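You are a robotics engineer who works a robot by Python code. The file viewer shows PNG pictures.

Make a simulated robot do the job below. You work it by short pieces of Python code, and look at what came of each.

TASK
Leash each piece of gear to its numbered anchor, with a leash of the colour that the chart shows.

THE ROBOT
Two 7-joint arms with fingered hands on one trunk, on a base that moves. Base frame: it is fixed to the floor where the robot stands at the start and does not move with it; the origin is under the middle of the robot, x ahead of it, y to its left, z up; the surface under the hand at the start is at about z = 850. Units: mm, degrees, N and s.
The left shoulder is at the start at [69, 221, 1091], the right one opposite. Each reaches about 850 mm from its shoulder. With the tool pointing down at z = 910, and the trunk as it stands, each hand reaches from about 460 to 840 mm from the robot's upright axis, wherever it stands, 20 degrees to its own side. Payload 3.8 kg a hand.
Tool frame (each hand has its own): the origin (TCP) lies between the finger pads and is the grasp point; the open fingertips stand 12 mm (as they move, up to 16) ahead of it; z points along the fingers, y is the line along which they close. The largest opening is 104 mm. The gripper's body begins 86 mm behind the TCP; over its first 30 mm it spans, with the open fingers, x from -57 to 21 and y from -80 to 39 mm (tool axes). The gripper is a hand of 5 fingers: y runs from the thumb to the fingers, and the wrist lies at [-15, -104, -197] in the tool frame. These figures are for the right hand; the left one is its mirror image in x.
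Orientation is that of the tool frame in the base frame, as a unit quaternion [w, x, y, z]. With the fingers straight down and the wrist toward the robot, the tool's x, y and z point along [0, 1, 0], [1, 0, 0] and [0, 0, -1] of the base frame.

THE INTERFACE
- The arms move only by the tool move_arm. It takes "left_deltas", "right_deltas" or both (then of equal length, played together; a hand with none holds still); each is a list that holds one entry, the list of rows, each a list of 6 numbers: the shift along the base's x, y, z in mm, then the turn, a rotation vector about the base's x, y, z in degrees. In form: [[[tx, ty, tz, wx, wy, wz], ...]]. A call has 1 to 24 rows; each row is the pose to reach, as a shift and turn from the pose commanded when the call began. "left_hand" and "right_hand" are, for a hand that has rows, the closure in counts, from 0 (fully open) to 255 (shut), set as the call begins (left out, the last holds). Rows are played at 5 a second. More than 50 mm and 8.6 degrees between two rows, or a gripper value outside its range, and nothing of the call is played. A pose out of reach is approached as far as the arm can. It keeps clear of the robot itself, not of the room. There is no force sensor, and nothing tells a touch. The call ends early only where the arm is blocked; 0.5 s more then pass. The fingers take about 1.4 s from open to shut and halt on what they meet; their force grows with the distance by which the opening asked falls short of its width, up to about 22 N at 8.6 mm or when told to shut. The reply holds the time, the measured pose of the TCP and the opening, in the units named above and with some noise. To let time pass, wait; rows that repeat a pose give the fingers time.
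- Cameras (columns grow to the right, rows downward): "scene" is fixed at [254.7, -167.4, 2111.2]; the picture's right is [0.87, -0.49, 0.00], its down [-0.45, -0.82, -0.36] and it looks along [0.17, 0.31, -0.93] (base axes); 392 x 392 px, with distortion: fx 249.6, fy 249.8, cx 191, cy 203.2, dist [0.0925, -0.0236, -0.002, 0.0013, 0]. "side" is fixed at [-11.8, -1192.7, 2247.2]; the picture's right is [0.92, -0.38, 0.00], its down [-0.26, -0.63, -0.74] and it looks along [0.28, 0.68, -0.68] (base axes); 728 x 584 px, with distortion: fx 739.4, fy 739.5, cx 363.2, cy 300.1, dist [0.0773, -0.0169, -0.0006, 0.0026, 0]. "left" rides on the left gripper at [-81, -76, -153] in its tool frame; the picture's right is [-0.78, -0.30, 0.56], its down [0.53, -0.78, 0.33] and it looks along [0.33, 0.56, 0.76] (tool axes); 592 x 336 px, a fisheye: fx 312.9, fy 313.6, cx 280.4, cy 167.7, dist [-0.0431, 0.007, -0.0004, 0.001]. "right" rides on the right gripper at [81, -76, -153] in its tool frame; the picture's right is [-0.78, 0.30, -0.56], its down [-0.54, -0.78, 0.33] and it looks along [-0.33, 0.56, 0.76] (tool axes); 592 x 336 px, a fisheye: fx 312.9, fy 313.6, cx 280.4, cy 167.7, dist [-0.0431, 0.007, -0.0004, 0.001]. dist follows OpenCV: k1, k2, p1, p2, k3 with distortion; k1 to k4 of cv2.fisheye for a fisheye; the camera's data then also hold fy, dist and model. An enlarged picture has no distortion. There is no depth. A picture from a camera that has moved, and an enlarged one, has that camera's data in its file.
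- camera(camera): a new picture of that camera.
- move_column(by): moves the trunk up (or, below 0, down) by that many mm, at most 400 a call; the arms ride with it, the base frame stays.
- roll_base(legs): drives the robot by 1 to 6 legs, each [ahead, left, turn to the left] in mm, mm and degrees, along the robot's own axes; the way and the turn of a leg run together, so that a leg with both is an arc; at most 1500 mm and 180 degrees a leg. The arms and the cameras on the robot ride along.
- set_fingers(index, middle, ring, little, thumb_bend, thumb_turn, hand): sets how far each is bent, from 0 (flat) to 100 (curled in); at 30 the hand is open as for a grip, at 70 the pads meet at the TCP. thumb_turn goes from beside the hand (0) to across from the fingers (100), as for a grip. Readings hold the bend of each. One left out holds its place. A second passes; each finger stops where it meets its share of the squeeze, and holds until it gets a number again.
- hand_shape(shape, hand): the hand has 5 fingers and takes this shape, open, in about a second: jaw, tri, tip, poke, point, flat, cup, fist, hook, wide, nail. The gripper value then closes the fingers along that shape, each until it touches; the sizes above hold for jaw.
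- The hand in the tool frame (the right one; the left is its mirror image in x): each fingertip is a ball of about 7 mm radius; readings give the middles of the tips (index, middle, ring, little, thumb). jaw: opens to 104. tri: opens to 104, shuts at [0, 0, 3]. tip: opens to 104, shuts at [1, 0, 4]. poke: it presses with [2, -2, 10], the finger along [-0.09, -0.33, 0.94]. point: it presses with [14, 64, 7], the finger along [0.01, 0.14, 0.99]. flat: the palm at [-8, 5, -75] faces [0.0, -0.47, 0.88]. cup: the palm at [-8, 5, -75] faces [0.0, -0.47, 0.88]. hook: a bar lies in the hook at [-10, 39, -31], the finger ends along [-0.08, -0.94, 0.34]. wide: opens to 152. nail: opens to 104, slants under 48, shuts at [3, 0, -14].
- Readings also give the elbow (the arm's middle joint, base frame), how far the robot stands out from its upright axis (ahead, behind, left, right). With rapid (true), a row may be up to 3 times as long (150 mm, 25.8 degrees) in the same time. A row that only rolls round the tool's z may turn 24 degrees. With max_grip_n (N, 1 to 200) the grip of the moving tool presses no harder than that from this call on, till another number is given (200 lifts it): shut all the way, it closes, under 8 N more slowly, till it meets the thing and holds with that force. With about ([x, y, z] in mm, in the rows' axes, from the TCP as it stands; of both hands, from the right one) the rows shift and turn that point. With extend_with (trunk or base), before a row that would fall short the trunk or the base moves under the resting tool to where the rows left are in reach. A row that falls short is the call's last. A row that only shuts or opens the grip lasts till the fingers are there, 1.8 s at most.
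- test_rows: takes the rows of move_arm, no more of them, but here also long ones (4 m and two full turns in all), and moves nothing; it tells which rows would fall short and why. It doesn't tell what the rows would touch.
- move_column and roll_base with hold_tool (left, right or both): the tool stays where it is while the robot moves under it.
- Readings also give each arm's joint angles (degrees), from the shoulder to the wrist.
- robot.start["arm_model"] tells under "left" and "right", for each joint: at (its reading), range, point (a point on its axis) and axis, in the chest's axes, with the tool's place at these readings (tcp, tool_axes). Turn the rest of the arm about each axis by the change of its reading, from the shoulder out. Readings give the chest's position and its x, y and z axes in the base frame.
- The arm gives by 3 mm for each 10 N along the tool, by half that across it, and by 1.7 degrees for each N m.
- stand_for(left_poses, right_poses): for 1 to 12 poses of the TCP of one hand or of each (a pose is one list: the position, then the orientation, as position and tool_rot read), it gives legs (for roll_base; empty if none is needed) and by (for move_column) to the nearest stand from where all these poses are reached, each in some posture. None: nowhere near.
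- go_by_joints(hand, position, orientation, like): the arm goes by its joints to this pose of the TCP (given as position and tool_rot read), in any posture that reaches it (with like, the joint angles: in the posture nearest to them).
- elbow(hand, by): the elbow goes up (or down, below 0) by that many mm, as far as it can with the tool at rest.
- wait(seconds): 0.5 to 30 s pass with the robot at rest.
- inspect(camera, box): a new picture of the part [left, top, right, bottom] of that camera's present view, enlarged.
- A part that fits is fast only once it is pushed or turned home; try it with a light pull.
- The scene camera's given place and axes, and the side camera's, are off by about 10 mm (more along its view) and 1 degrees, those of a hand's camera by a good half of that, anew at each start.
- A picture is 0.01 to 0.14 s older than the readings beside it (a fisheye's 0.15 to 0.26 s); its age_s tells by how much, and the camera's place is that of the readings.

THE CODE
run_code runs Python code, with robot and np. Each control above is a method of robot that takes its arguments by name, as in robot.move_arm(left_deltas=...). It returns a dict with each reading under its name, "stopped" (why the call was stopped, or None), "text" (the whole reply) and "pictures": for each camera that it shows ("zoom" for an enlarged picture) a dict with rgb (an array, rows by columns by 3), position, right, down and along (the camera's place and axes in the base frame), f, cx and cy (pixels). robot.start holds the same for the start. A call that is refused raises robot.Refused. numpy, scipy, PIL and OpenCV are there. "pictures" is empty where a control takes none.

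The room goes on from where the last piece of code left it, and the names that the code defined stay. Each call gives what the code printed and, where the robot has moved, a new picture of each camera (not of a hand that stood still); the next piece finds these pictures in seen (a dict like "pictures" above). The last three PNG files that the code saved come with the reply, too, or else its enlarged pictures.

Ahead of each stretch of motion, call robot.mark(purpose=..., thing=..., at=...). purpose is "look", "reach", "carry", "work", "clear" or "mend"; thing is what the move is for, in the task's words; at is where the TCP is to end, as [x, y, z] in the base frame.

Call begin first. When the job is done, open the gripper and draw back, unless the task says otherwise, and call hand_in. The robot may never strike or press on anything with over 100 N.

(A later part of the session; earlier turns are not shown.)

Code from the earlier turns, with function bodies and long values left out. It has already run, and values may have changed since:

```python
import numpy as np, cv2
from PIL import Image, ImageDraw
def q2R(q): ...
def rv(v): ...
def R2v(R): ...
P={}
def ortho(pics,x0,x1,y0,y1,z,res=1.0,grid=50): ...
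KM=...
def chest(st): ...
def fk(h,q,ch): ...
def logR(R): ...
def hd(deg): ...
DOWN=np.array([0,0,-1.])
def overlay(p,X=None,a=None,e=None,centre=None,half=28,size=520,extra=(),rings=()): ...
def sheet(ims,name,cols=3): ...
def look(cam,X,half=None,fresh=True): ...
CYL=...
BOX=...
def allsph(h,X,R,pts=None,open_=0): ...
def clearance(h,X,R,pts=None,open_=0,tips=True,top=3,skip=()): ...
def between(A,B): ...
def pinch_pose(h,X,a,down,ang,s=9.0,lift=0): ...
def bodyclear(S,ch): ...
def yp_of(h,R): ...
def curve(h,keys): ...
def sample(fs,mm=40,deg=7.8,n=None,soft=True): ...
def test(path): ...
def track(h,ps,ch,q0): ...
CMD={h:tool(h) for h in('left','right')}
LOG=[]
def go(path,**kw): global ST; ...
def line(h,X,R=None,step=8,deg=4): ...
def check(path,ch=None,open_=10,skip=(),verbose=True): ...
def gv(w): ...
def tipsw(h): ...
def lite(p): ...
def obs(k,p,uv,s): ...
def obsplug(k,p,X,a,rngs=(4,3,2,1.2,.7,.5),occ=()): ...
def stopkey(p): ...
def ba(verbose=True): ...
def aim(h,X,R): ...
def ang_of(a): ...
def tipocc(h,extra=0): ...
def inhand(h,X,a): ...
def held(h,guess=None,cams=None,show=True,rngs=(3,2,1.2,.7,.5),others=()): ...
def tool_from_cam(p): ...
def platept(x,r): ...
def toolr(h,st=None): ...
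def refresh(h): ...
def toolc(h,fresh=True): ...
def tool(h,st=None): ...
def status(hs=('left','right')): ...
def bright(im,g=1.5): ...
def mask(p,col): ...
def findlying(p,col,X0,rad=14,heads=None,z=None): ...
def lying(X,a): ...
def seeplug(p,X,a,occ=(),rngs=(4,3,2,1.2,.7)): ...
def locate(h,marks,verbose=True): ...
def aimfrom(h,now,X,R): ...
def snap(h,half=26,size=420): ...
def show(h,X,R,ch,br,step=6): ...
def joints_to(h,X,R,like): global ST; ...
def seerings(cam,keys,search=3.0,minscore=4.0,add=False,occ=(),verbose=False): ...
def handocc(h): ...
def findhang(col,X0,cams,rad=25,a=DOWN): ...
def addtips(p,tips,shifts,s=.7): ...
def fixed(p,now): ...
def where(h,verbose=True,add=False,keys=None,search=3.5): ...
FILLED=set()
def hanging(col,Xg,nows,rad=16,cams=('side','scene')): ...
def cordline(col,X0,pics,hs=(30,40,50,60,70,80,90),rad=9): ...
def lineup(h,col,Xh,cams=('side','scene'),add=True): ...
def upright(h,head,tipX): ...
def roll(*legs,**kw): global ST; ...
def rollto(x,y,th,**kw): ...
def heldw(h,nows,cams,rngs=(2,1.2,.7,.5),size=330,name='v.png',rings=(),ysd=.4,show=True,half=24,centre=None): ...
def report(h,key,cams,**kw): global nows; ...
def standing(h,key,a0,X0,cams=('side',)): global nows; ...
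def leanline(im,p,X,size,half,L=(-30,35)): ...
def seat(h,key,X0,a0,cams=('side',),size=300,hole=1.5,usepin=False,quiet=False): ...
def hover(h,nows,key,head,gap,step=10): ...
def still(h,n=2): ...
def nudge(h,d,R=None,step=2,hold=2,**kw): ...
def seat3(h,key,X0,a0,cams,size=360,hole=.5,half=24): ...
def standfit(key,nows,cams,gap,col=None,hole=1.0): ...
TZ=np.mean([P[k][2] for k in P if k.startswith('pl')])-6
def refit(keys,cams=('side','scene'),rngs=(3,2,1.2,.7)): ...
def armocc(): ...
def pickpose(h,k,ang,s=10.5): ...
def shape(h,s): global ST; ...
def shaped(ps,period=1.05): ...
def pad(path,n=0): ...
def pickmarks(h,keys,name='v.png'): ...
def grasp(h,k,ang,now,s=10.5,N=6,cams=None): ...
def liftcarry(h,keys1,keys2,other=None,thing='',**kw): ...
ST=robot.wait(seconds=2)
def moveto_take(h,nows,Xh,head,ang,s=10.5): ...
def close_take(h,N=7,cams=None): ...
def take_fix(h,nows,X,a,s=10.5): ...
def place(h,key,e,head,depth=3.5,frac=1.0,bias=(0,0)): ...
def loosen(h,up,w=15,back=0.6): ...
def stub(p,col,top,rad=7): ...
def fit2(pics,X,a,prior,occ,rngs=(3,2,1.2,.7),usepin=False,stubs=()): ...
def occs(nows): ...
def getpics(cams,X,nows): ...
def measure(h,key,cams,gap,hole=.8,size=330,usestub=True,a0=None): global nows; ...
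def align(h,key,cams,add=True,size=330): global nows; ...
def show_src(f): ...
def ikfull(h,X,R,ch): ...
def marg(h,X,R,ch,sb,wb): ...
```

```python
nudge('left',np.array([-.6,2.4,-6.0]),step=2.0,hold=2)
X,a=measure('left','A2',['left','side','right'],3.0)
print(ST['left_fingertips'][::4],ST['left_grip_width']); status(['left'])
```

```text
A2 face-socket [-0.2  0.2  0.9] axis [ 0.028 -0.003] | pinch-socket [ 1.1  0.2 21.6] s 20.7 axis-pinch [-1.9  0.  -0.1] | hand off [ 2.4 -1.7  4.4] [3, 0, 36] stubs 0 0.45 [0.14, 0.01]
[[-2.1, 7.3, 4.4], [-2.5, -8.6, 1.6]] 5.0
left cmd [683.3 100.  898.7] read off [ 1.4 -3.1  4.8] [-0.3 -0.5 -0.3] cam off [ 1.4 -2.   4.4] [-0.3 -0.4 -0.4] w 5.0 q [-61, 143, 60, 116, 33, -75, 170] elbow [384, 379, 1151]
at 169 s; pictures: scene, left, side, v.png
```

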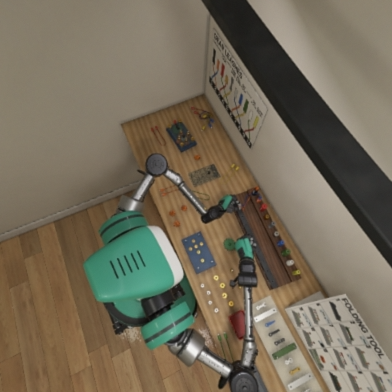

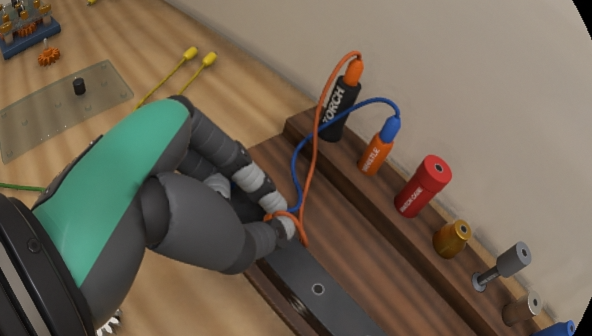

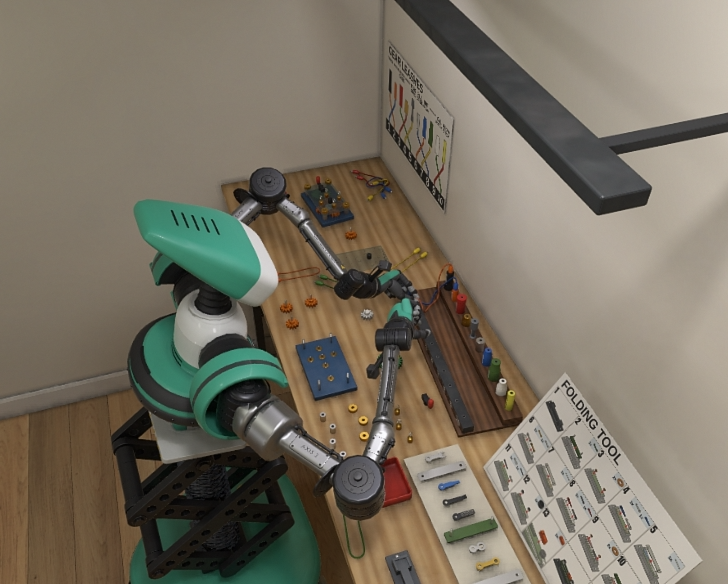

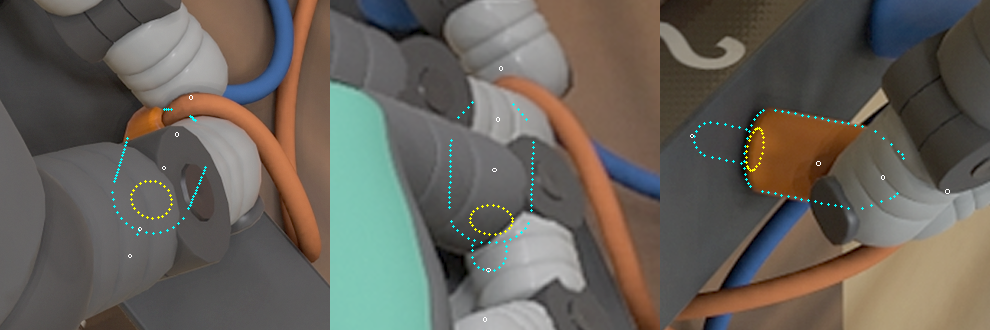

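```python
nudge('left',np.array([-.2,.4,-2.6]),step=2.0,hold=2)
X,a=measure('left','A2',['left','side','right'],.5)
print(ST['left_fingertips'][::4],ST['left_grip_width'])
robot.mark(purpose='clear',thing='orange leash plug in anchor 2',at=(CMD['left'][0]+[-30,20,60]).tolist())
nudge('left',np.array([0,-1.2,7.0]),step=4,hold=0)
go({'left':still('left',1)},left_hand=gv(18),max_grip_n=6)
X,a=measure('left','A2',['left','side','right'],.5)
refit(['R1a','R1b','Y1a','Y1b'])
```

```text
A2 face-socket [-0.1  0.5  0.2] axis [ 0.013 -0.036] | pinch-socket [ 1.1  0.6 20.7] s 20.5 axis-pinch [-1.4  0.6 -0. ] | hand off [ 2.5 -1.7  6. ] [3, 1, 35] stubs 0 0.48 [-0.03, -0.01]
[[-2.1, 7.3, 4.4], [-2.5, -8.6, 1.6]] 5.0
A2 face-socket [-0.2  0.2 -0. ] axis [-0.009 -0.023] | pinch-socket [ 0.3 -1.3 20.9] s 20.8 axis-pinch [-0.3  2.  -0. ] | hand off [ 1.7 -2.4 -0.8] [31, 0, 27] stubs 0 0.52 [-2.46, 0.02]
R1a [513.4 784.6 854.9] 89.8 [0, 60] 0.15
R1b [541.2 785.1 854.9] 90.1 [0, 60] 0.17
Y1a [815.9 336.8 854.7] 23.2 [58, 55] 0.24
Y1b [826.6 311.1 854.7] 23.6 [59, 55] 0.19
at 172 s; pictures: scene, left, side, v.png
```

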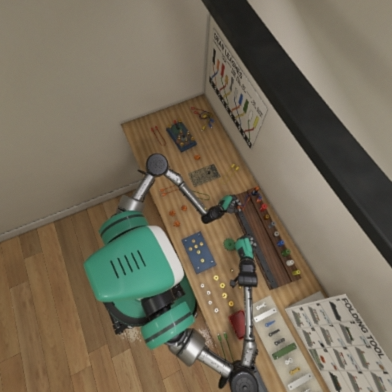

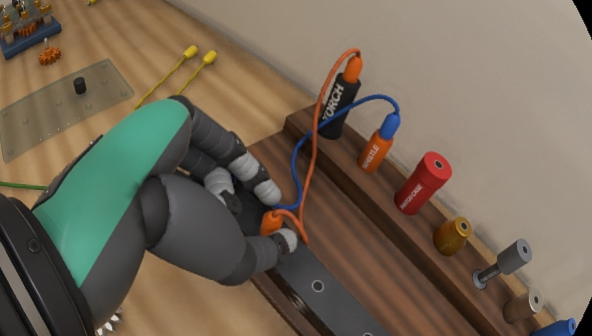

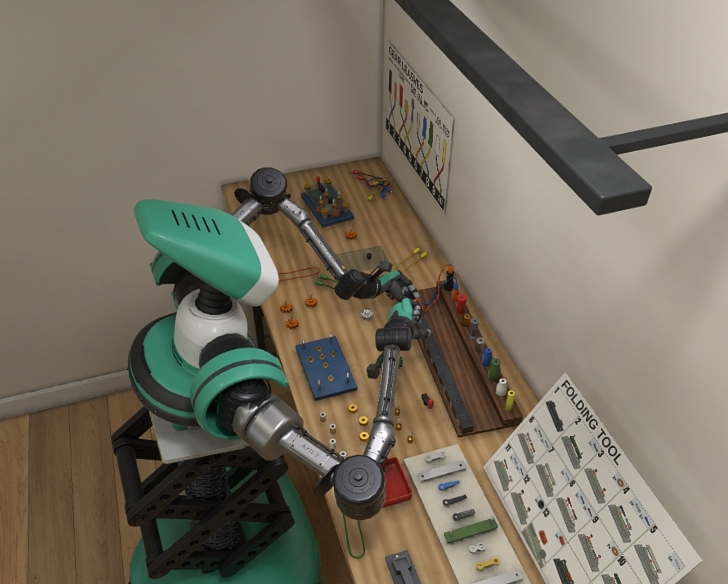

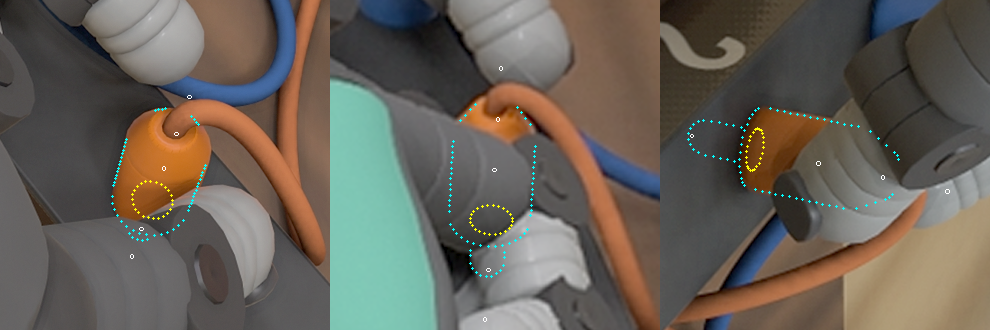

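```python
FILLED.add('A2'); CYL['pA2']=(P['A2'][0],P['A2'][1],6.5,P['A2'][2]+24)
import dis
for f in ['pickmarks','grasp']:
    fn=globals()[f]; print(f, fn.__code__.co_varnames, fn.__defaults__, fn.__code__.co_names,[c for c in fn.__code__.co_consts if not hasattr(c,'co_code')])
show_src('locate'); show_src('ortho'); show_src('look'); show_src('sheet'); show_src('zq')
print({k:tuple(np.round(v)) for k,v in CYL.items()}); print(BOX)
```

```text
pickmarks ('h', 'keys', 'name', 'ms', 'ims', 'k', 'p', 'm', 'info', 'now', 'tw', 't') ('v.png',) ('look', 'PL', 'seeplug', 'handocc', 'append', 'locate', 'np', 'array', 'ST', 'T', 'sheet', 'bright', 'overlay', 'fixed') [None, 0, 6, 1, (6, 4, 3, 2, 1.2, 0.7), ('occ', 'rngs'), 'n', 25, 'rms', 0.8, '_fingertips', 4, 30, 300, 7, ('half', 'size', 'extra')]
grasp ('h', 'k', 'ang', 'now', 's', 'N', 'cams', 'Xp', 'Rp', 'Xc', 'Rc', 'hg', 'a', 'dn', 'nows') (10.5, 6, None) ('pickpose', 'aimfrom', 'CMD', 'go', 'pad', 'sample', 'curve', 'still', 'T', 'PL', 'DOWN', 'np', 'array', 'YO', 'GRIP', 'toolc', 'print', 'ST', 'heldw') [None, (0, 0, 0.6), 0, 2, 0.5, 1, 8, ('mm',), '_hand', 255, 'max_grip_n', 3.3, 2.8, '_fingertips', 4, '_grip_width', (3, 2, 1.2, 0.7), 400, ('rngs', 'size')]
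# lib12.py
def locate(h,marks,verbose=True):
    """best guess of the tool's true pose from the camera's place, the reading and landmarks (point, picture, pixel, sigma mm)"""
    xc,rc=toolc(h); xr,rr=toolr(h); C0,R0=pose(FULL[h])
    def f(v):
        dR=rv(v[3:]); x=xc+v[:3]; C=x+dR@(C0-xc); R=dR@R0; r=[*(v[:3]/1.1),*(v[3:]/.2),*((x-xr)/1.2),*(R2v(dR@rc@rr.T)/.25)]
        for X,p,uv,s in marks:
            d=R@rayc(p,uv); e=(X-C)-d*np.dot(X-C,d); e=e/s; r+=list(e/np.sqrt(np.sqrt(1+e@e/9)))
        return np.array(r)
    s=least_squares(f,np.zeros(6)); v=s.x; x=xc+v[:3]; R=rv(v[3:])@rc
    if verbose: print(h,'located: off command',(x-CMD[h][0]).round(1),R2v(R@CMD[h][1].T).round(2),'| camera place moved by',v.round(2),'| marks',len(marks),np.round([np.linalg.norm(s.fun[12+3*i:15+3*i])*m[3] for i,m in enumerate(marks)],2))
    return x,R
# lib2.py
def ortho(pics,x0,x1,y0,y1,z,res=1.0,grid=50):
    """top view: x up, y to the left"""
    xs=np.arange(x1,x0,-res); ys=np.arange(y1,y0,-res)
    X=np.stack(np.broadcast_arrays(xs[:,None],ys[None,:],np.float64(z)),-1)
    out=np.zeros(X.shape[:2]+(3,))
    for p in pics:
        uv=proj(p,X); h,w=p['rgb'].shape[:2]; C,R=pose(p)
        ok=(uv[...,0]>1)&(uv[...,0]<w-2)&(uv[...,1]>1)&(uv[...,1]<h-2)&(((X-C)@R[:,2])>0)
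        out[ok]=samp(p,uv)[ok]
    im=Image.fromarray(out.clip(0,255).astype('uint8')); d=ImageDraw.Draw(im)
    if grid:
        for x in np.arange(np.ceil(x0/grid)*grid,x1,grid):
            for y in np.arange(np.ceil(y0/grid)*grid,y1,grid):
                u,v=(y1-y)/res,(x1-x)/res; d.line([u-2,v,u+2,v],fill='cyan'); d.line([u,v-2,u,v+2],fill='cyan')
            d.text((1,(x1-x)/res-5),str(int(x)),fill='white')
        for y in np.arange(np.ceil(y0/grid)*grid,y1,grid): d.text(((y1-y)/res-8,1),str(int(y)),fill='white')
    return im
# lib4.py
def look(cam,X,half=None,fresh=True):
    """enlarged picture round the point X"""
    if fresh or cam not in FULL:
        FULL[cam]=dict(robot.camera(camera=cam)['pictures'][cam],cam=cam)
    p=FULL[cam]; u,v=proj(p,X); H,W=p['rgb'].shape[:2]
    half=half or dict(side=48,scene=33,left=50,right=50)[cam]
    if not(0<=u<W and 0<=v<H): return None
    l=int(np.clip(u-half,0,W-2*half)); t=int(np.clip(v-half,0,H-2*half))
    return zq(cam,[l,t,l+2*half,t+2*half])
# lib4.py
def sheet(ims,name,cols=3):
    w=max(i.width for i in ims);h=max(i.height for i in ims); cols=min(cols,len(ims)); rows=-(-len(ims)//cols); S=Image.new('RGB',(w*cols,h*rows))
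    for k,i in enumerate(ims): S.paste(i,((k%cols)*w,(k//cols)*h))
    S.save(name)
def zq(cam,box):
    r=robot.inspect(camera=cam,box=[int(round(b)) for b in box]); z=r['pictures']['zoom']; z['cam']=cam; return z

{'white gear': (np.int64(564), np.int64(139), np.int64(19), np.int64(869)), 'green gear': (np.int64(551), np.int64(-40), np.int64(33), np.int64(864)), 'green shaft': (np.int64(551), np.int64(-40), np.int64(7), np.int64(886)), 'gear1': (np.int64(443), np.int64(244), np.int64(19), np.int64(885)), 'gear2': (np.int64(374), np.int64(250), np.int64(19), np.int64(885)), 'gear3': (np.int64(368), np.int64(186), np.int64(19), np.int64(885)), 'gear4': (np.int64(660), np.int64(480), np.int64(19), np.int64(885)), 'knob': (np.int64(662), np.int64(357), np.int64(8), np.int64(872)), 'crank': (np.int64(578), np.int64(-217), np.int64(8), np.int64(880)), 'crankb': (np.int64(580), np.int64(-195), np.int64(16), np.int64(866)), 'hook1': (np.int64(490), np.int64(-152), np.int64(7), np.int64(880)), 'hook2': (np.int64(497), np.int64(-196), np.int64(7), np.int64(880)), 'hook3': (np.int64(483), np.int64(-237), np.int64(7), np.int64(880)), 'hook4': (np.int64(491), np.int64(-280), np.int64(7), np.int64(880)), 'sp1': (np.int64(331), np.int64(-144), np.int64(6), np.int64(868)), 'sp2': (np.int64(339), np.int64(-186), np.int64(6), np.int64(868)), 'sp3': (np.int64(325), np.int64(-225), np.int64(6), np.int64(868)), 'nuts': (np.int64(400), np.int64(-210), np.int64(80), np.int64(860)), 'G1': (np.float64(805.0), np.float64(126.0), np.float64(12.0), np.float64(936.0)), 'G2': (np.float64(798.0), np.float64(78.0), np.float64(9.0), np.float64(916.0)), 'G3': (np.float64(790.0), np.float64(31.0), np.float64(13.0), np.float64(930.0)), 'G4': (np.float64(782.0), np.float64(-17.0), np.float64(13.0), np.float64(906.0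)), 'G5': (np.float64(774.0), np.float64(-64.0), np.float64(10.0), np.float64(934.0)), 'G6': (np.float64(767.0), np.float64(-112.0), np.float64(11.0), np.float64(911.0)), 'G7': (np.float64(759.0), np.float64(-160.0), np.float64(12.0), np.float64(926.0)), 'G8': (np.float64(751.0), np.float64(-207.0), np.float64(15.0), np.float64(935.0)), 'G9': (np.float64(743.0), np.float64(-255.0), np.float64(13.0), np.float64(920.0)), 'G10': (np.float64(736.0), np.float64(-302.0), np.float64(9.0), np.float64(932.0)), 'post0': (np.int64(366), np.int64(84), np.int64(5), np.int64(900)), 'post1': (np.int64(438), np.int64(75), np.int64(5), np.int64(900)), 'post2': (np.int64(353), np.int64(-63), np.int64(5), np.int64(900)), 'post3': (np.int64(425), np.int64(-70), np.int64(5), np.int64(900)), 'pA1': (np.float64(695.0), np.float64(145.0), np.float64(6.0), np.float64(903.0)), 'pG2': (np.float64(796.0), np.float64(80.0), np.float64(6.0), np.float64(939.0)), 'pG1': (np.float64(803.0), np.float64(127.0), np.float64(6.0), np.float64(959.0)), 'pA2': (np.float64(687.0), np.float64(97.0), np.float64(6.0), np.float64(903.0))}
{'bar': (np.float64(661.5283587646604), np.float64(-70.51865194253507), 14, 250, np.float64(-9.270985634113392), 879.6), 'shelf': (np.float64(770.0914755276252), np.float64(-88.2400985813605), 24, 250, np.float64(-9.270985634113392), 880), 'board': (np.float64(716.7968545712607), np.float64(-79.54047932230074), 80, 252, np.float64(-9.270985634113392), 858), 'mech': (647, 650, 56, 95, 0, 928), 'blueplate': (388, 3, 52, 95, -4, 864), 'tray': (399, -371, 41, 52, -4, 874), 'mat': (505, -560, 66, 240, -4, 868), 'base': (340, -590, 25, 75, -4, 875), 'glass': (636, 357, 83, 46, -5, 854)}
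at 172 s; pictures: none, as the robot has not moved
```

```python
last=None
for t in LOG:
    d=dict(l.split(': ',1) for l in t.split('\n') if ': ' in l)
    if 'left_position' not in d: continue
    X=np.array(eval(d['left_position'])); R=q2R(eval(d['left_tool_rot']))
    if last is None or np.linalg.norm(X-last)>25:
        print(d['time'],X.round(0),np.round(yp_of('left',R)),np.round(eval(d['left_joint angles'])).astype(int).tolist(),np.round(eval(d['left_elbow'])).astype(int).tolist(),d['chest position'],d['robot x, y, heading'])
        last=X
ps=look('side',[527,740,TZ],half=48); p2=look('scene',[527,740,TZ],half=33)
sheet([bright(Image.fromarray(ps['rgb'])).resize((500,500)),bright(ortho([ps],400,660,600,860,TZ+4,res=.52))],'v.png',2)
```

```text
4.7 [426. 604. 904.] [231. -45.] [-3, 38, 55, 111, 64, -74, -79] [31, 421, 878] [30.1, 0.7, 1099.9] [-1.7, 0.3, -0.0]
6.6 [414. 605. 861.] [230. -46.] [-5, 32, 55, 110, 64, -71, -86] [15, 401, 866] [29.8, -0.8, 1099.1] [-1.7, 0.3, -0.0]
8.9 [414. 608. 898.] [230. -45.] [-4, 36, 57, 111, 65, -75, -82] [24, 413, 875] [30.2, -0.4, 1098.9] [-1.7, 0.3, -0.0]
13.2 [443. 585. 860.] [233. -45.] [-4, 33, 49, 112, 58, -67, -77] [25, 401, 866] [30.1, -0.4, 1099.0] [-1.7, 0.3, -0.0]
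27.0 [ 578.  171. 1204.] [-55.  45.] [-2, 133, 39, 108, 100, -47, 103] [139, 422, 1294] [30.5, -0.6, 1101.1] [-1.7, 0.3, -0.0]
41.5 [ 641.  221. 1004.] [-48.  46.] [-21, 131, 28, 112, 57, -34, 139] [202, 432, 1247] [30.0, 0.1, 1098.9] [-1.7, 0.3, -0.0]
43.4 [ 716.  221. 1004.] [-48.  45.] [-21, 132, 28, 112, 58, -34, 138] [280, 429, 1250] [106.7, -0.4, 1099.0] [72.0, 0.5, 0.1]
72.5 [691. 149. 925.] [-69.  48.] [-42, 125, 39, 112, 36, -21, 138] [306, 446, 1179] [105.7, -0.2, 1099.5] [71.7, 0.5, 0.1]
76.5 [693. 150. 897.] [-67.  47.] [-48, 125, 41, 111, 33, -23, 142] [312, 447, 1164] [105.6, -0.3, 1099.5] [71.7, 0.5, 0.1]
81.7 [697. 148. 954.] [-85.  10.] [-31, 147, 36, 99, 96, -37, 68] [334, 365, 1262] [105.7, -0.3, 1099.7] [71.6, 0.5, 0.1]
84.7 [696. 144. 927.] [-85.  10.] [-40, 142, 46, 100, 84, -42, 73] [350, 385, 1223] [105.7, -0.3, 1099.7] [71.7, 0.5, 0.1]
89.9 [692. 143. 901.] [-62.   5.] [-49, 147, 56, 98, 72, -66, 99] [381, 360, 1195] [105.6, 0.7, 1095.2] [71.6, 0.5, 0.1]
104.1 [684. 163. 946.] [-62.   5.] [-44, 142, 56, 101, 76, -68, 94] [358, 380, 1215] [105.8, 0.3, 1095.8] [71.7, 0.5, 0.1]
107.0 [542. 417. 998.] [230. -15.] [-25, 80, 59, 113, 94, -74, -28] [141, 512, 1065] [103.9, 0.5, 1100.1] [71.7, 0.5, 0.1]
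121.2 [461. 497. 888.] [183. -45.] [-24, 46, 60, 107, 109, -84, -118] [49, 454, 936] [103.7, 1.1, 1098.0] [71.7, 0.5, 0.1]
122.4 [463. 495. 862.] [183. -45.] [-25, 45, 57, 106, 108, -81, -122] [45, 446, 931] [103.5, 1.1, 1098.3] [71.7, 0.5, 0.1]
126.5 [ 469.  476. 1162.] [233.  -5.] [-21, 91, 81, 90, 109, -104, -28] [168, 508, 1116] [106.5, -0.6, 1098.3] [71.7, 0.5, 0.1]
131.1 [ 620.   85. 1215.] [-50.  45.] [-26, 134, 76, 111, 83, -73, 123] [287, 411, 1264] [105.3, -0.7, 1100.1] [71.6, 0.5, 0.1]
140.4 [ 724.  268. 1020.] [-47.  45.] [-44, 113, 60, 108, 60, -48, 114] [268, 479, 1154] [106.2, 0.8, 1097.7] [71.7, 0.5, 0.1]
157.7 [683.  98. 911.] [-35.  45.] [-59, 142, 60, 116, 36, -74, 165] [382, 379, 1159] [105.0, -1.0, 1098.2] [71.7, 0.5, 0.1]
at 172 s; pictures: v.png
```

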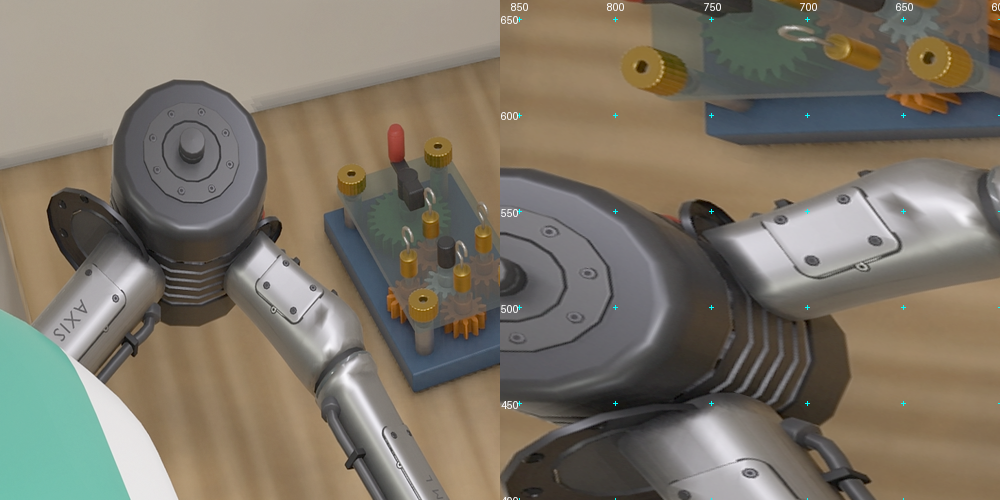

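```python
COL='red'; K='R1a'
Xp,Rp=pickpose('left',K,-45); print(Xp,yp_of('left',Rp))
X0,R0=CMD['left']
f=curve('left',[(0,X0,R0,-33),(.1,X0+[-8,5,48],R0),(.2,X0+[-35,60,110],(-40,38)),(.55,np.array([570.,440,1040]),(-70,-5)),(.85,Xp+[-3,-35,85],Rp),(1,Xp+[-1.5,0,27],Rp)])
path=sample({'left':f},mm=45); path=pad(path,2)
check(path,open_=18)
print(clearance('left',Xp,Rp,open_=17,tips=False,top=4))
```

```text
[512.82096676 771.39135458 860.00100611] (np.float64(269.78512725375623), np.float64(-45.000000000000014))
left 22 rows; cost 10622 margin 18 at 2 end q [65, 104, -71, 84, 55, -28, -4] clear ((27.5, 'pA1', 'ringPIP'), 0) body 174
between arms ((97.8, 'wrist', 'indexPIP'), 0)
robot: every row is in reach
[(12.7, 'table', 'thumbIP'), (28.0, 'mech', 'indexPIP'), (111.0, 'left wall', 'litPIP'), (210.7, 'glass', 'cam')]
at 172 s; pictures: scene, side
```

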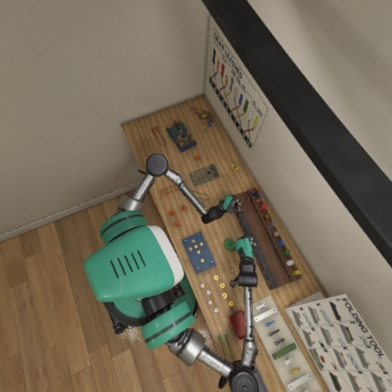

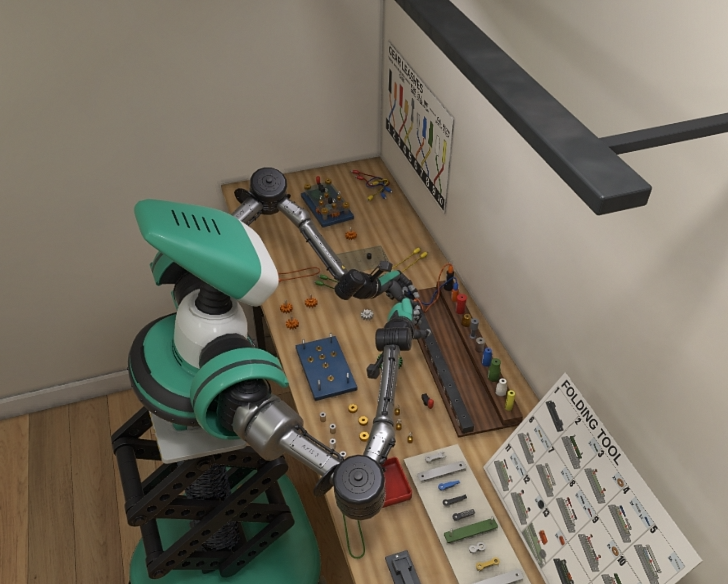

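```python
open('lib21.py','w').write('''
def follow(h,ps,ch,q0,sub=3):
    """the posture that a local IK would keep along the poses"""
    q=np.array(q0,float); rng=KM[h]['rng']; out=[]; prev=fk(h,q,ch)[:2]
    for X,R in ps:
        w=R2v(R@prev[1].T); X0,R0=prev
        for t in np.arange(1,sub+1)/sub:
            x=X0+(X-X0)*t; r=rv(w*t)@R0
            for it in range(3):
                Xq,Rq,_=fk(h,q,ch); e=np.r_[(x-Xq)/300,logR(r@Rq.T)]; J=np.zeros((6,7))
                for j in range(7):
                    dq=q.copy(); dq[j]+=.01; X2,R2,_=fk(h,dq,ch); J[:,j]=np.r_[(X2-Xq)/300,logR(R2@Rq.T)]/np.radians(.01)
                m=np.minimum(q-rng[:,0],rng[:,1]-q); sg=np.where(q-rng[:,0]<rng[:,1]-q,1,-1); Ji=J.T@np.linalg.inv(J@J.T+1e-5*np.eye(6))
                push=sg*np.radians(np.clip(18-m,0,30))*.25
                q=q+np.degrees(Ji@e+(np.eye(7)-Ji@J)@push)
        prev=(X,R); out.append((q.copy(),np.minimum(q-rng[:,0],rng[:,1]-q).min(),np.linalg.norm(fk(h,q,ch)[0]-X)))
    return out
def check2(path,ch=None,open_=10,skip=(),q0=None,ask=True,cmd=None):
    ch=ch or chest(ST); T={}; q0=q0 or {}; cmd=cmd or CMD
    for h,ps in path.items():
        t=follow(h,ps,ch,q0.get(h,ST[h+'_joint angles'])); T[h]=t; PT=[fk(h,q[0],ch)[2] for q in t]
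        cl=[(clearance(h,X,R,p,open_=open_,tips=False,top=1,skip=skip)[0],i) for i,((X,R),p) in enumerate(zip(ps,PT))]
        bc=min(bodyclear(allsph(h,X,R,p),ch) for (X,R),p in zip(ps,PT)); M=np.array([q[1] for q in t]); Q=np.array([q[0] for q in t])
        print(h,len(ps),'rows; margin',round(M.min()),'at',M.argmin(),'err',round(max(q[2] for q in t),1),'step',round(np.abs(np.diff(Q,axis=0)).max()) if len(Q)>1 else 0,'end q',t[-1][0].round(0).astype(int).tolist(),'elbow',PT[-1][3].round(0).tolist(),'clear',min(cl),'body',round(bc))
    n=len(next(iter(path.values()))); B=[]
    for i in range(n):
        S=[allsph(h,*path[h][i],fk(h,T[h][i][0],ch)[2],open_) if h in path else allsph(h,*cmd[h],fk(h,q0.get(h,ST[h+'_joint angles']),ch)[2],open_) for h in('left','right')]
        B.append((between(*S),i))
    print('between arms',min(B))
    if ask:
        m=-(-n//24); print('robot:',test({h:ps[::-1][::m][::-1] for h,ps in path.items()}).split('\\nleft fingertips')[0].split('\\nright fingertips')[0])
    return {h:T[h][-1][0] for h in T}
''')
exec(open('lib21.py').read())
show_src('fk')
check2(path,open_=18)
```

```text
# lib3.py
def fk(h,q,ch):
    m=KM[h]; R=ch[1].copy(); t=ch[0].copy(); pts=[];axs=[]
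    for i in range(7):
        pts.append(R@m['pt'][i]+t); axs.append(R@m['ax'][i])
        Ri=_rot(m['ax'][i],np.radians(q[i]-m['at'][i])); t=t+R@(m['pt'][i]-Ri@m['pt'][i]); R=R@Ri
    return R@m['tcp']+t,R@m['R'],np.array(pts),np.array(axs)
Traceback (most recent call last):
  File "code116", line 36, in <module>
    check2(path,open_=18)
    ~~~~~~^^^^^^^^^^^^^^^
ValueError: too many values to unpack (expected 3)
at 172 s; pictures: none, as the robot has not moved
```

```python
t=open('lib21.py').read()
t=t.replace('''Xq,Rq,_=fk(h,q,ch); e=np.r_[(x-Xq)/300,logR(r@Rq.T)]; J=np.zeros((6,7))
                for j in range(7):
                    dq=q.copy(); dq[j]+=.01; X2,R2,_=fk(h,dq,ch); J[:,j]=np.r_[(X2-Xq)/300,logR(R2@Rq.T)]/np.radians(.01)''','''Xq,Rq,pt,ax=fk(h,q,ch); e=np.r_[(x-Xq)/300,logR(r@Rq.T)]; J=np.c_[np.cross(ax,Xq-pt)/300,ax].T''')
open('lib21.py','w').write(t); exec(t)
check2(path,open_=18)
```

```text
left 22 rows; margin 6 at 0 err 0.0 step 16 end q [-37, 72, 53, 84, 49, -42, -23] elbow [107.0, 506.0, 1034.0] clear ((27.5, 'pA1', 'ringPIP'), 0) body 174
between arms ((97.8, 'wrist', 'indexPIP'), 0)
robot: every row is in reach
at 172 s; pictures: scene, side
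```

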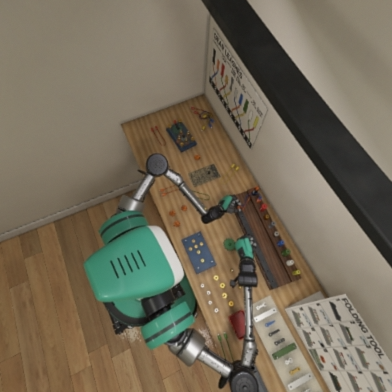

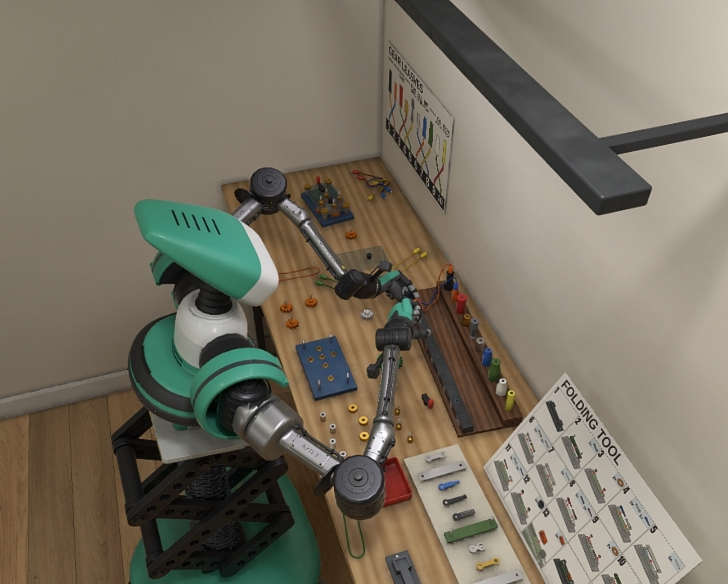

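```python
robot.mark(purpose='reach',thing='red leash',at=Xp.tolist())
go(path,left_hand=gv(17.5)); status(['left'])
refit(['R1a','R1b'])
now=pickmarks('left',['R1a','R1b'])
print(pickpose('left',K,-45)[0]-now[0], ST['left_fingertips'][::4])
```

```text
left cmd [511.3 771.4 887. ] read off [ 4.6 -1.1  0.6] [-0.2  0.2  0.4] cam off [ 1.9  0.2 -0.7] [-0.1  0.3  0.4] w 19.8 q [-32, 72, 49, 84, 48, -44, -23] elbow [112, 506, 1030]
R1a [513.1 784.7 854.9] 90.7 [60, 0] 0.38
R1b [541.2 785.  854.9] 90.1 [60, 0] 0.39
left located: off command [ 3.1 -0.6 -0.4] [-0.15  0.26  0.4 ] | camera place moved by [ 1.23 -0.79  0.28 -0.03 -0.02 -0.02] | marks 2 [0.07 0.11]
[ -1.68824705   0.6862983  -26.56523165] [[-0.4, 15.7, 4.0], [-0.9, -17.5, 2.2]]
at 176 s; pictures: scene, left, side, v.png
```

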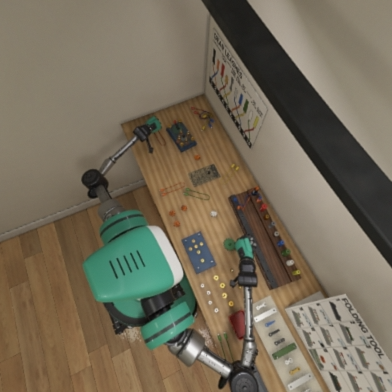

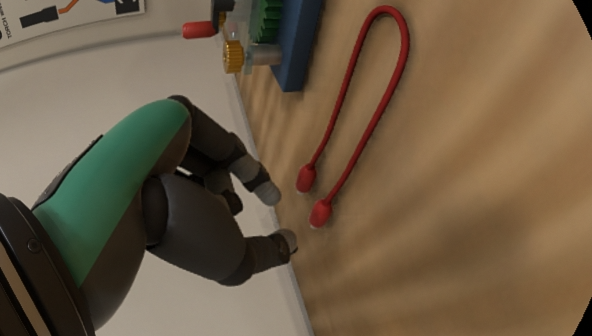

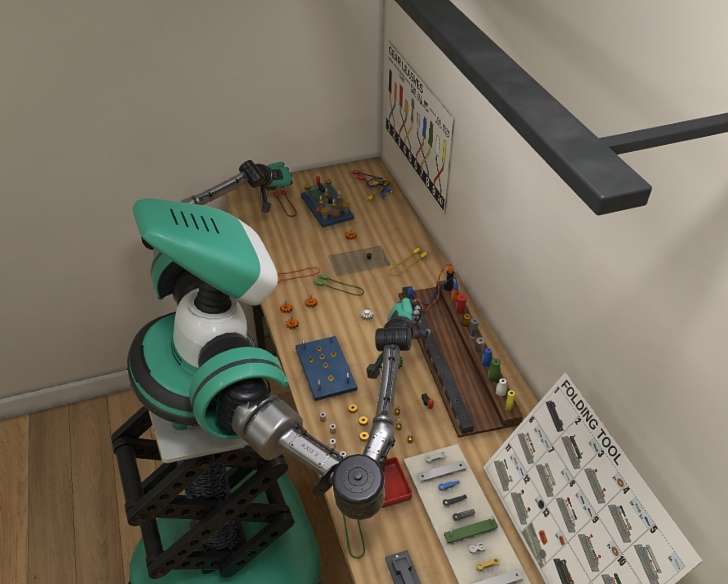

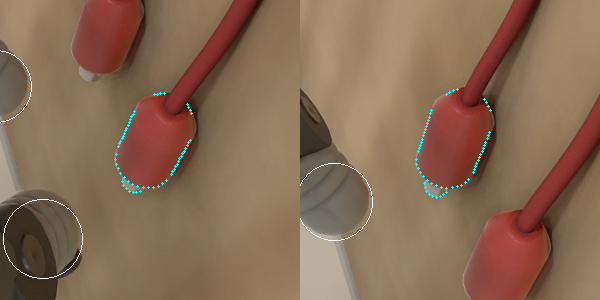

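```python
X,a=grasp('left',K,-45,now); status(['left'])
```

```text
[[0.8, 12.2, 6.9], [0.3, -9.9, 4.2]] 0.2
left plug: face [ 5.54  0.87 11.51] s 7.7 axis at [-0.1  1.2  6.2] angle -46.6 skew -2.8 | n [18] rms 0.78 sd [0.43 0.82 0.31] bias [0.]
left cmd [509.6 772.1 859.8] read off [ 3.  -1.5  1.6] [0.1 0.  0.3] cam off [ 2.8 -0.1  3.4] [ 0.2 -0.1  0.3] w 0.2 q [-36, 72, 48, 84, 45, -39, -17] elbow [109, 506, 1028]
at 178 s; pictures: scene, left, side, v.png
```

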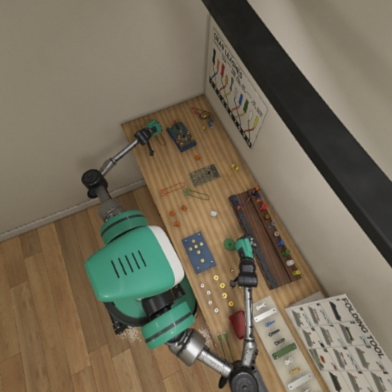

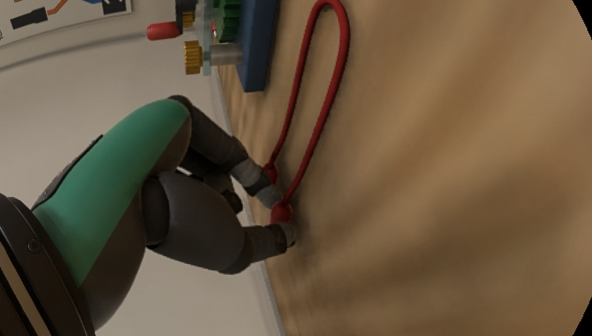

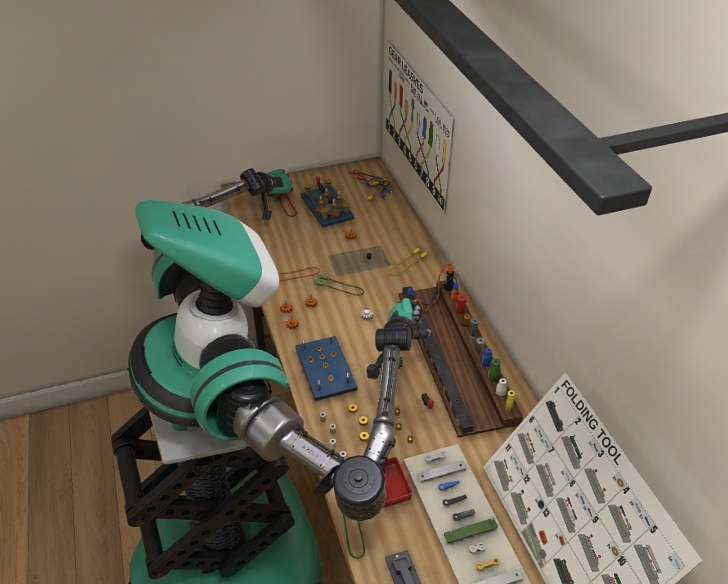

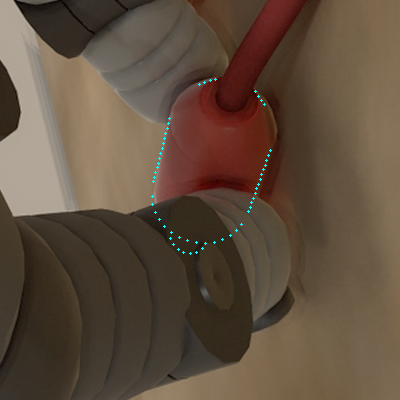

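```python
robot.mark(purpose='carry',thing='red leash',at=[620,-5,1215])
nudge('left',np.array([0,-1,22.]),step=8,hold=2)
print(ST['left_fingertips'][::4],ST['left_grip_width'])
X,a=heldw('left',{'left':toolc('left')},['left'],rngs=(3,2,1.2,.7),size=400)
```

```text
[[-0.8, 10.9, 3.6], [0.1, -10.9, 3.2]] 5.0
left plug: face [ 5.92  0.52 12.61] s 10.8 axis at [-2.   1.2  5.2] angle -46.9 skew -3.6 | n [17] rms 0.7 sd [0.47 0.66 0.33] bias [0.]
at 180 s; pictures: scene, left, side, v.png
```

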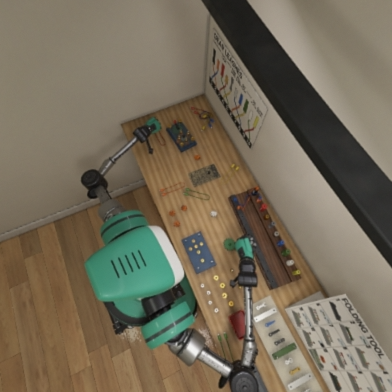

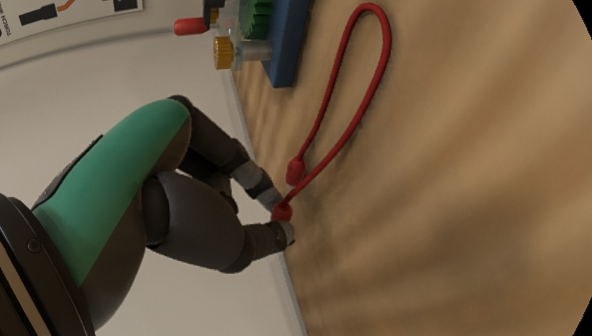

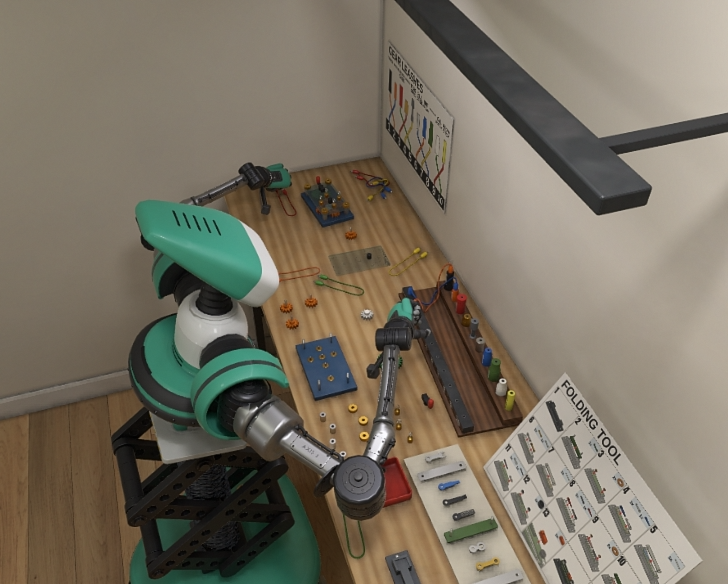

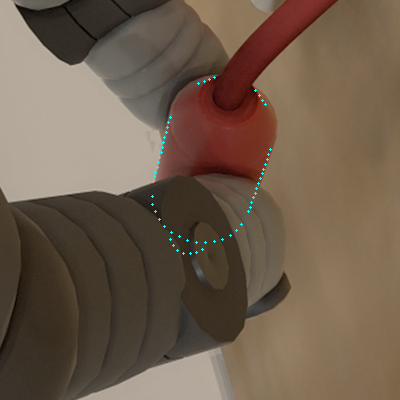

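```python
open('lib22.py','w').write('''
def liftcarry(h,keys1,keys2,other=None,first=10):
    p1=sample({h:curve(h,keys1)},mm=40)[h]; p1=line(h,p1[0][0],p1[0][1],step=first)+p1[1:]
    k2=[(0,)+tuple(keys1[-1][1:])]+keys2
    p2=sample({h:curve(h,k2)},mm=40)[h]; p2=shaped([p1[-1]]+p2); path={h:p2}; o='left' if h=='right' else 'right'; full={h:p1+p2}
    if other:
        po=sample({o:curve(o,other)},mm=34)[o]; path[o]=[CMD[o]]*max(0,len(p2)-len(po)-1)+po; path=pad(path); full=pad({h:p1+path[h],o:[CMD[o]]*len(p1)+path[o]})
    print(len(p1),len(path[h])); check2(full,open_=10)
    return {h:p1},path
''')
exec(open('lib22.py').read())
Xpre,Rpre=pinch_pose('right',np.array([632.,71,962])-58*hd(8),DOWN,hd(8),54,s=10.5)
p1,p2=liftcarry('left',[(0,*CMD['left'],-90),(.5,np.array([520.,765,1030]),(-90,-30)),(1,np.array([530.,760,1185]),(-88,-5))],
   [(.5,np.array([560.,420,1228]),(-70,22)),(1,np.array([618.,85,1215]),(-50,45))],
   [(0,*CMD['right'],None),(1,Xpre,Rpre)])
```

```text
10 25
left 35 rows; margin -19629 at 12 err 1288.3 step 16730 end q [16101, -147, 4865, -7809, 1584, -962, -2298] elbow [385.0, 63.0, 1027.0] clear ((31.4, 'mech', 'indexPIP'), 1) body -70
right 35 rows; margin 15 at 30 err 0.0 step 8 end q [87, 38, -73, 127, 46, -53, -22] elbow [385.0, -379.0, 1030.0] clear ((82.1, 'post3', 'cam'), 32) body 142
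between arms ((15.8, 'elbow', 'palm'), 33)
robot: left hand would fall short: row 5, 6, 7, 8 (row 5: the arm is stretched; short by 33.0 mm and 6.0 degrees; another posture of the arm reaches the last pose; with extend_with the robot looks for a place from which the rows are in reach)
at 180 s; pictures: scene, side
```

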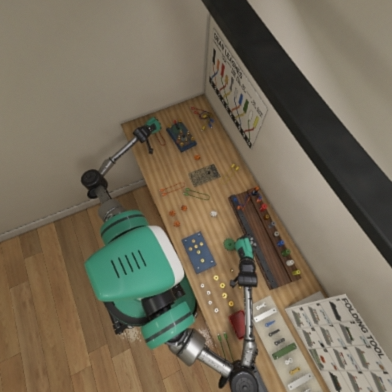

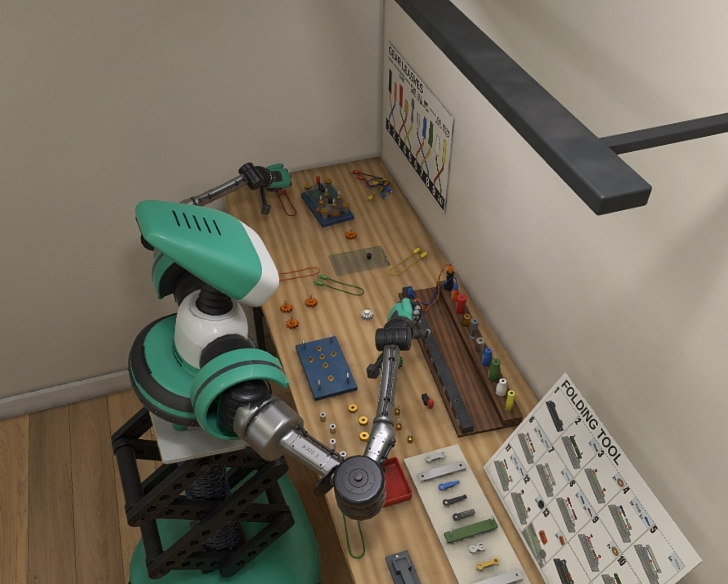

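```python
p1,p2=liftcarry('left',[(0,*CMD['left'],-90),(.5,np.array([518.,765,1030]),(-90,-45)),(1,np.array([528.,755,1180]),(-90,-42))],
   [(.2,np.array([535.,640,1212]),(-86,-25)),(.55,np.array([560.,400,1222]),(-70,12)),(1,np.array([618.,85,1215]),(-50,45))],
   [(0,*CMD['right'],None),(1,Xpre,Rpre)])
```

```text
10 25
left 35 rows; margin 14 at 34 err 0.0 step 10 end q [-29, 133, 81, 111, 82, -76, 123] elbow [295.0, 413.0, 1252.0] clear ((31.8, 'mech', 'indexPIP'), 1) body 84
right 35 rows; margin 15 at 30 err 0.0 step 8 end q [87, 38, -73, 127, 46, -53, -22] elbow [385.0, -379.0, 1030.0] clear ((82.1, 'post3', 'cam'), 32) body 142
between arms ((146.9, 'thumbtip', 'palm'), 32)
robot: every row is in reach
at 180 s; pictures: scene, side
```

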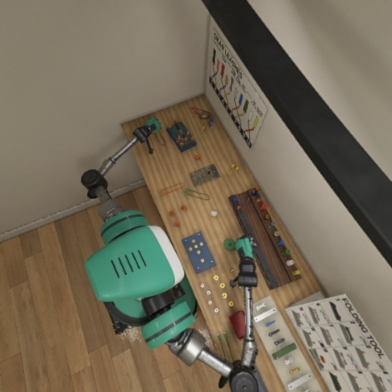

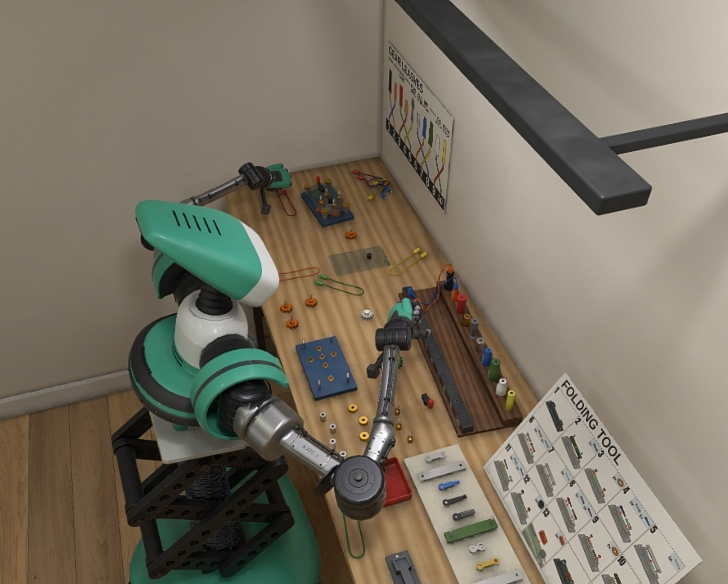

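```python
robot.mark(purpose='carry',thing='red leash',at=[618,85,1215])
ok=go(p1)
print(ST['left_fingertips'][::4])
if ok: ok=go(p2,right_hand=gv(26))
ST=robot.wait(seconds=2); status()
nows={h:where(h,search=5,verbose=True) for h in('right','left')}
Xh,ah,pics=hanging(COL,np.array([632.,71,962]),nows,rad=20)
sheet([bright(overlay(p,Xh,ah,half=40,size=300)) for p in pics],'v.png',4)
```

```text
[[-0.8, 10.9, 3.6], [0.1, -10.9, 3.2]]
left cmd [ 618.   85. 1215.] read off [ 3.4 -2.6  0.6] [-0.2  0.2 -0.6] cam off [ 3.2 -0.4 -0.3] [-0.   0.4 -0.5] w 3.8 q [-30, 134, 81, 110, 82, -76, 122] elbow [295, 411, 1252]
right cmd [571.9  62.6 974.4] read off [ 2.8 -6.4 -0.8] [-0.2  0.1 -0.1] cam off [ 3.9 -5.  -2.1] [-0.1  0.2 -0.1] w 26.5 q [86, 39, -73, 126, 46, -53, -23] elbow [383, -384, 1030]
right located: off command [ 3.4 -4.8 -1.3] [-0.08  0.16 -0.14] | camera place moved by [-0.47  0.16  0.8   0.06 -0.01 -0.  ] | marks 3 [0.04 0.06 0.07]
left located: off command [ 2.8 -0.3  0.3] [-0.05  0.41 -0.49] | camera place moved by [-0.45  0.05  0.58 -0.01  0.03  0.06] | marks 11 [0.07 0.07 0.19 0.02 0.04 0.15 0.01 0.03 0.09 0.08 0.07]
hanging [631.5  82.1 960.9] [-0.035  0.028 -0.999] score 0.63 ['side', 'scene', 'right', 'left'] [56, 40, 72, 42] 0.62 [0.04 0.03 0.04 0.08 0.09]
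at 191 s; pictures: scene, right, left, side, v.png
```

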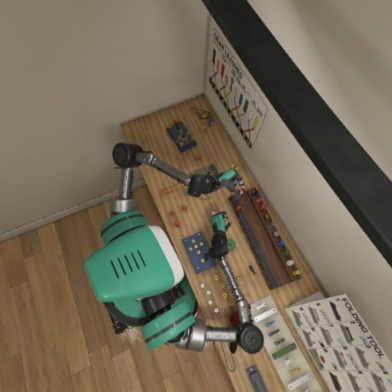

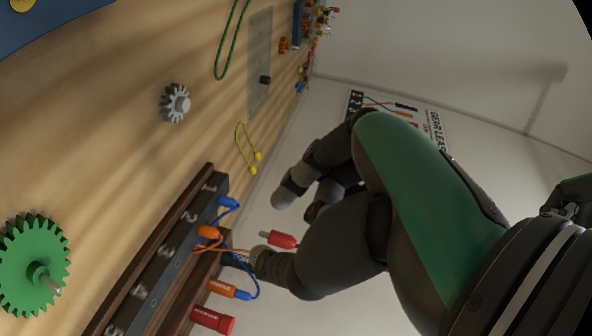

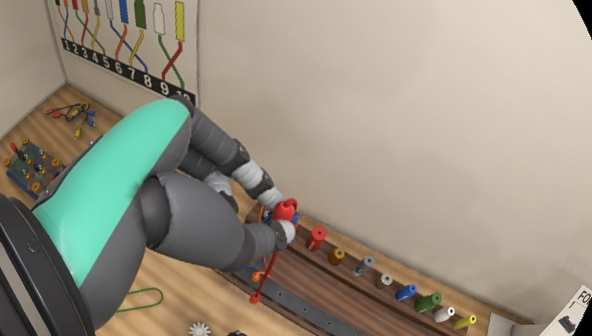

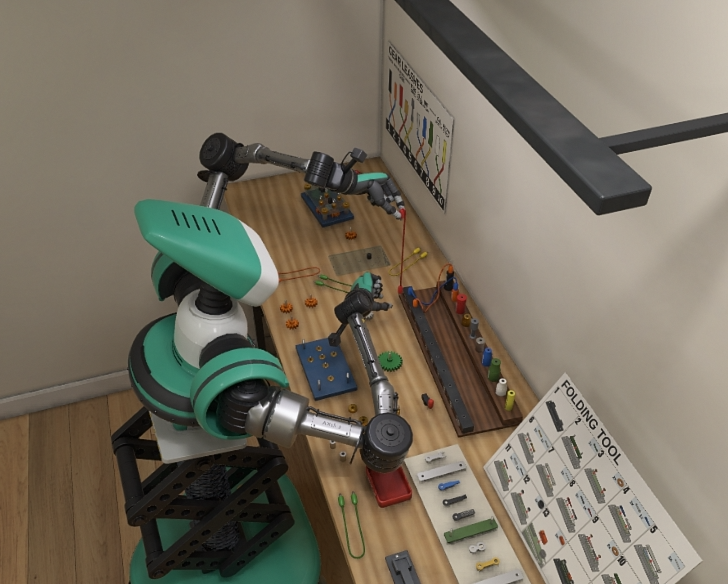

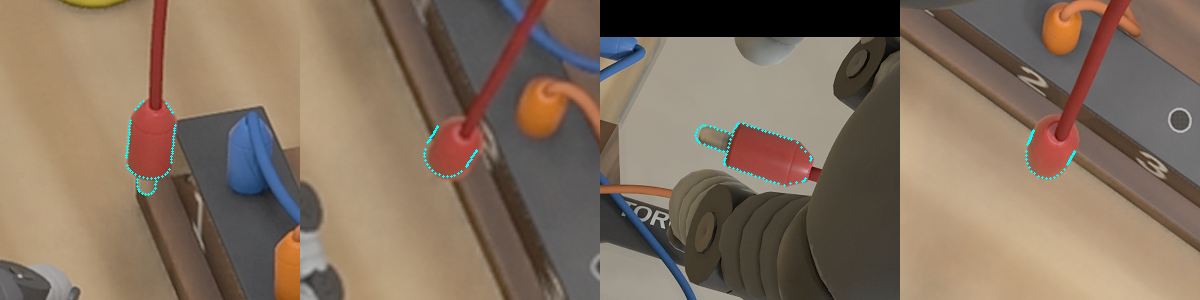

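```python
Xh2,ah,pics=hanging(COL,Xh,nows,rad=12)
robot.mark(purpose='reach',thing='free plug of the red leash',at=(Xh2+[0,0,12]).tolist())
moveto_take('right',nows,(Xh+Xh2)/2,8,54)
X,a,nows=lineup('right',COL,Xh2)
```

```text
hanging [631.5  82.2 960.9] [-0.036  0.027 -0.999] score 0.63 ['side', 'scene', 'right', 'left'] [56, 43, 72, 43] 0.63 [0.04 0.03 0.04 0.08 0.1 ]
cord [632.9  77.3 960.9] [-0.004  0.011 -1.   ] {'scene': 6, 'left': 6} 0.47
right located: off command [ 1.9 -3.6  1.6] [-0.12  0.35 -0.25] | camera place moved by [ 0.03 -0.83 -0.82  0.03 -0.05  0.05] | marks 3 [0.02 0.1  0.31]
s 13.2 axis off the pinch (tool) [-1.2 -5.1  1.7] (base) [ 2.7 -4.8 -0.1] [73] 0.81
at 193 s; pictures: scene, right, side, v.png
```

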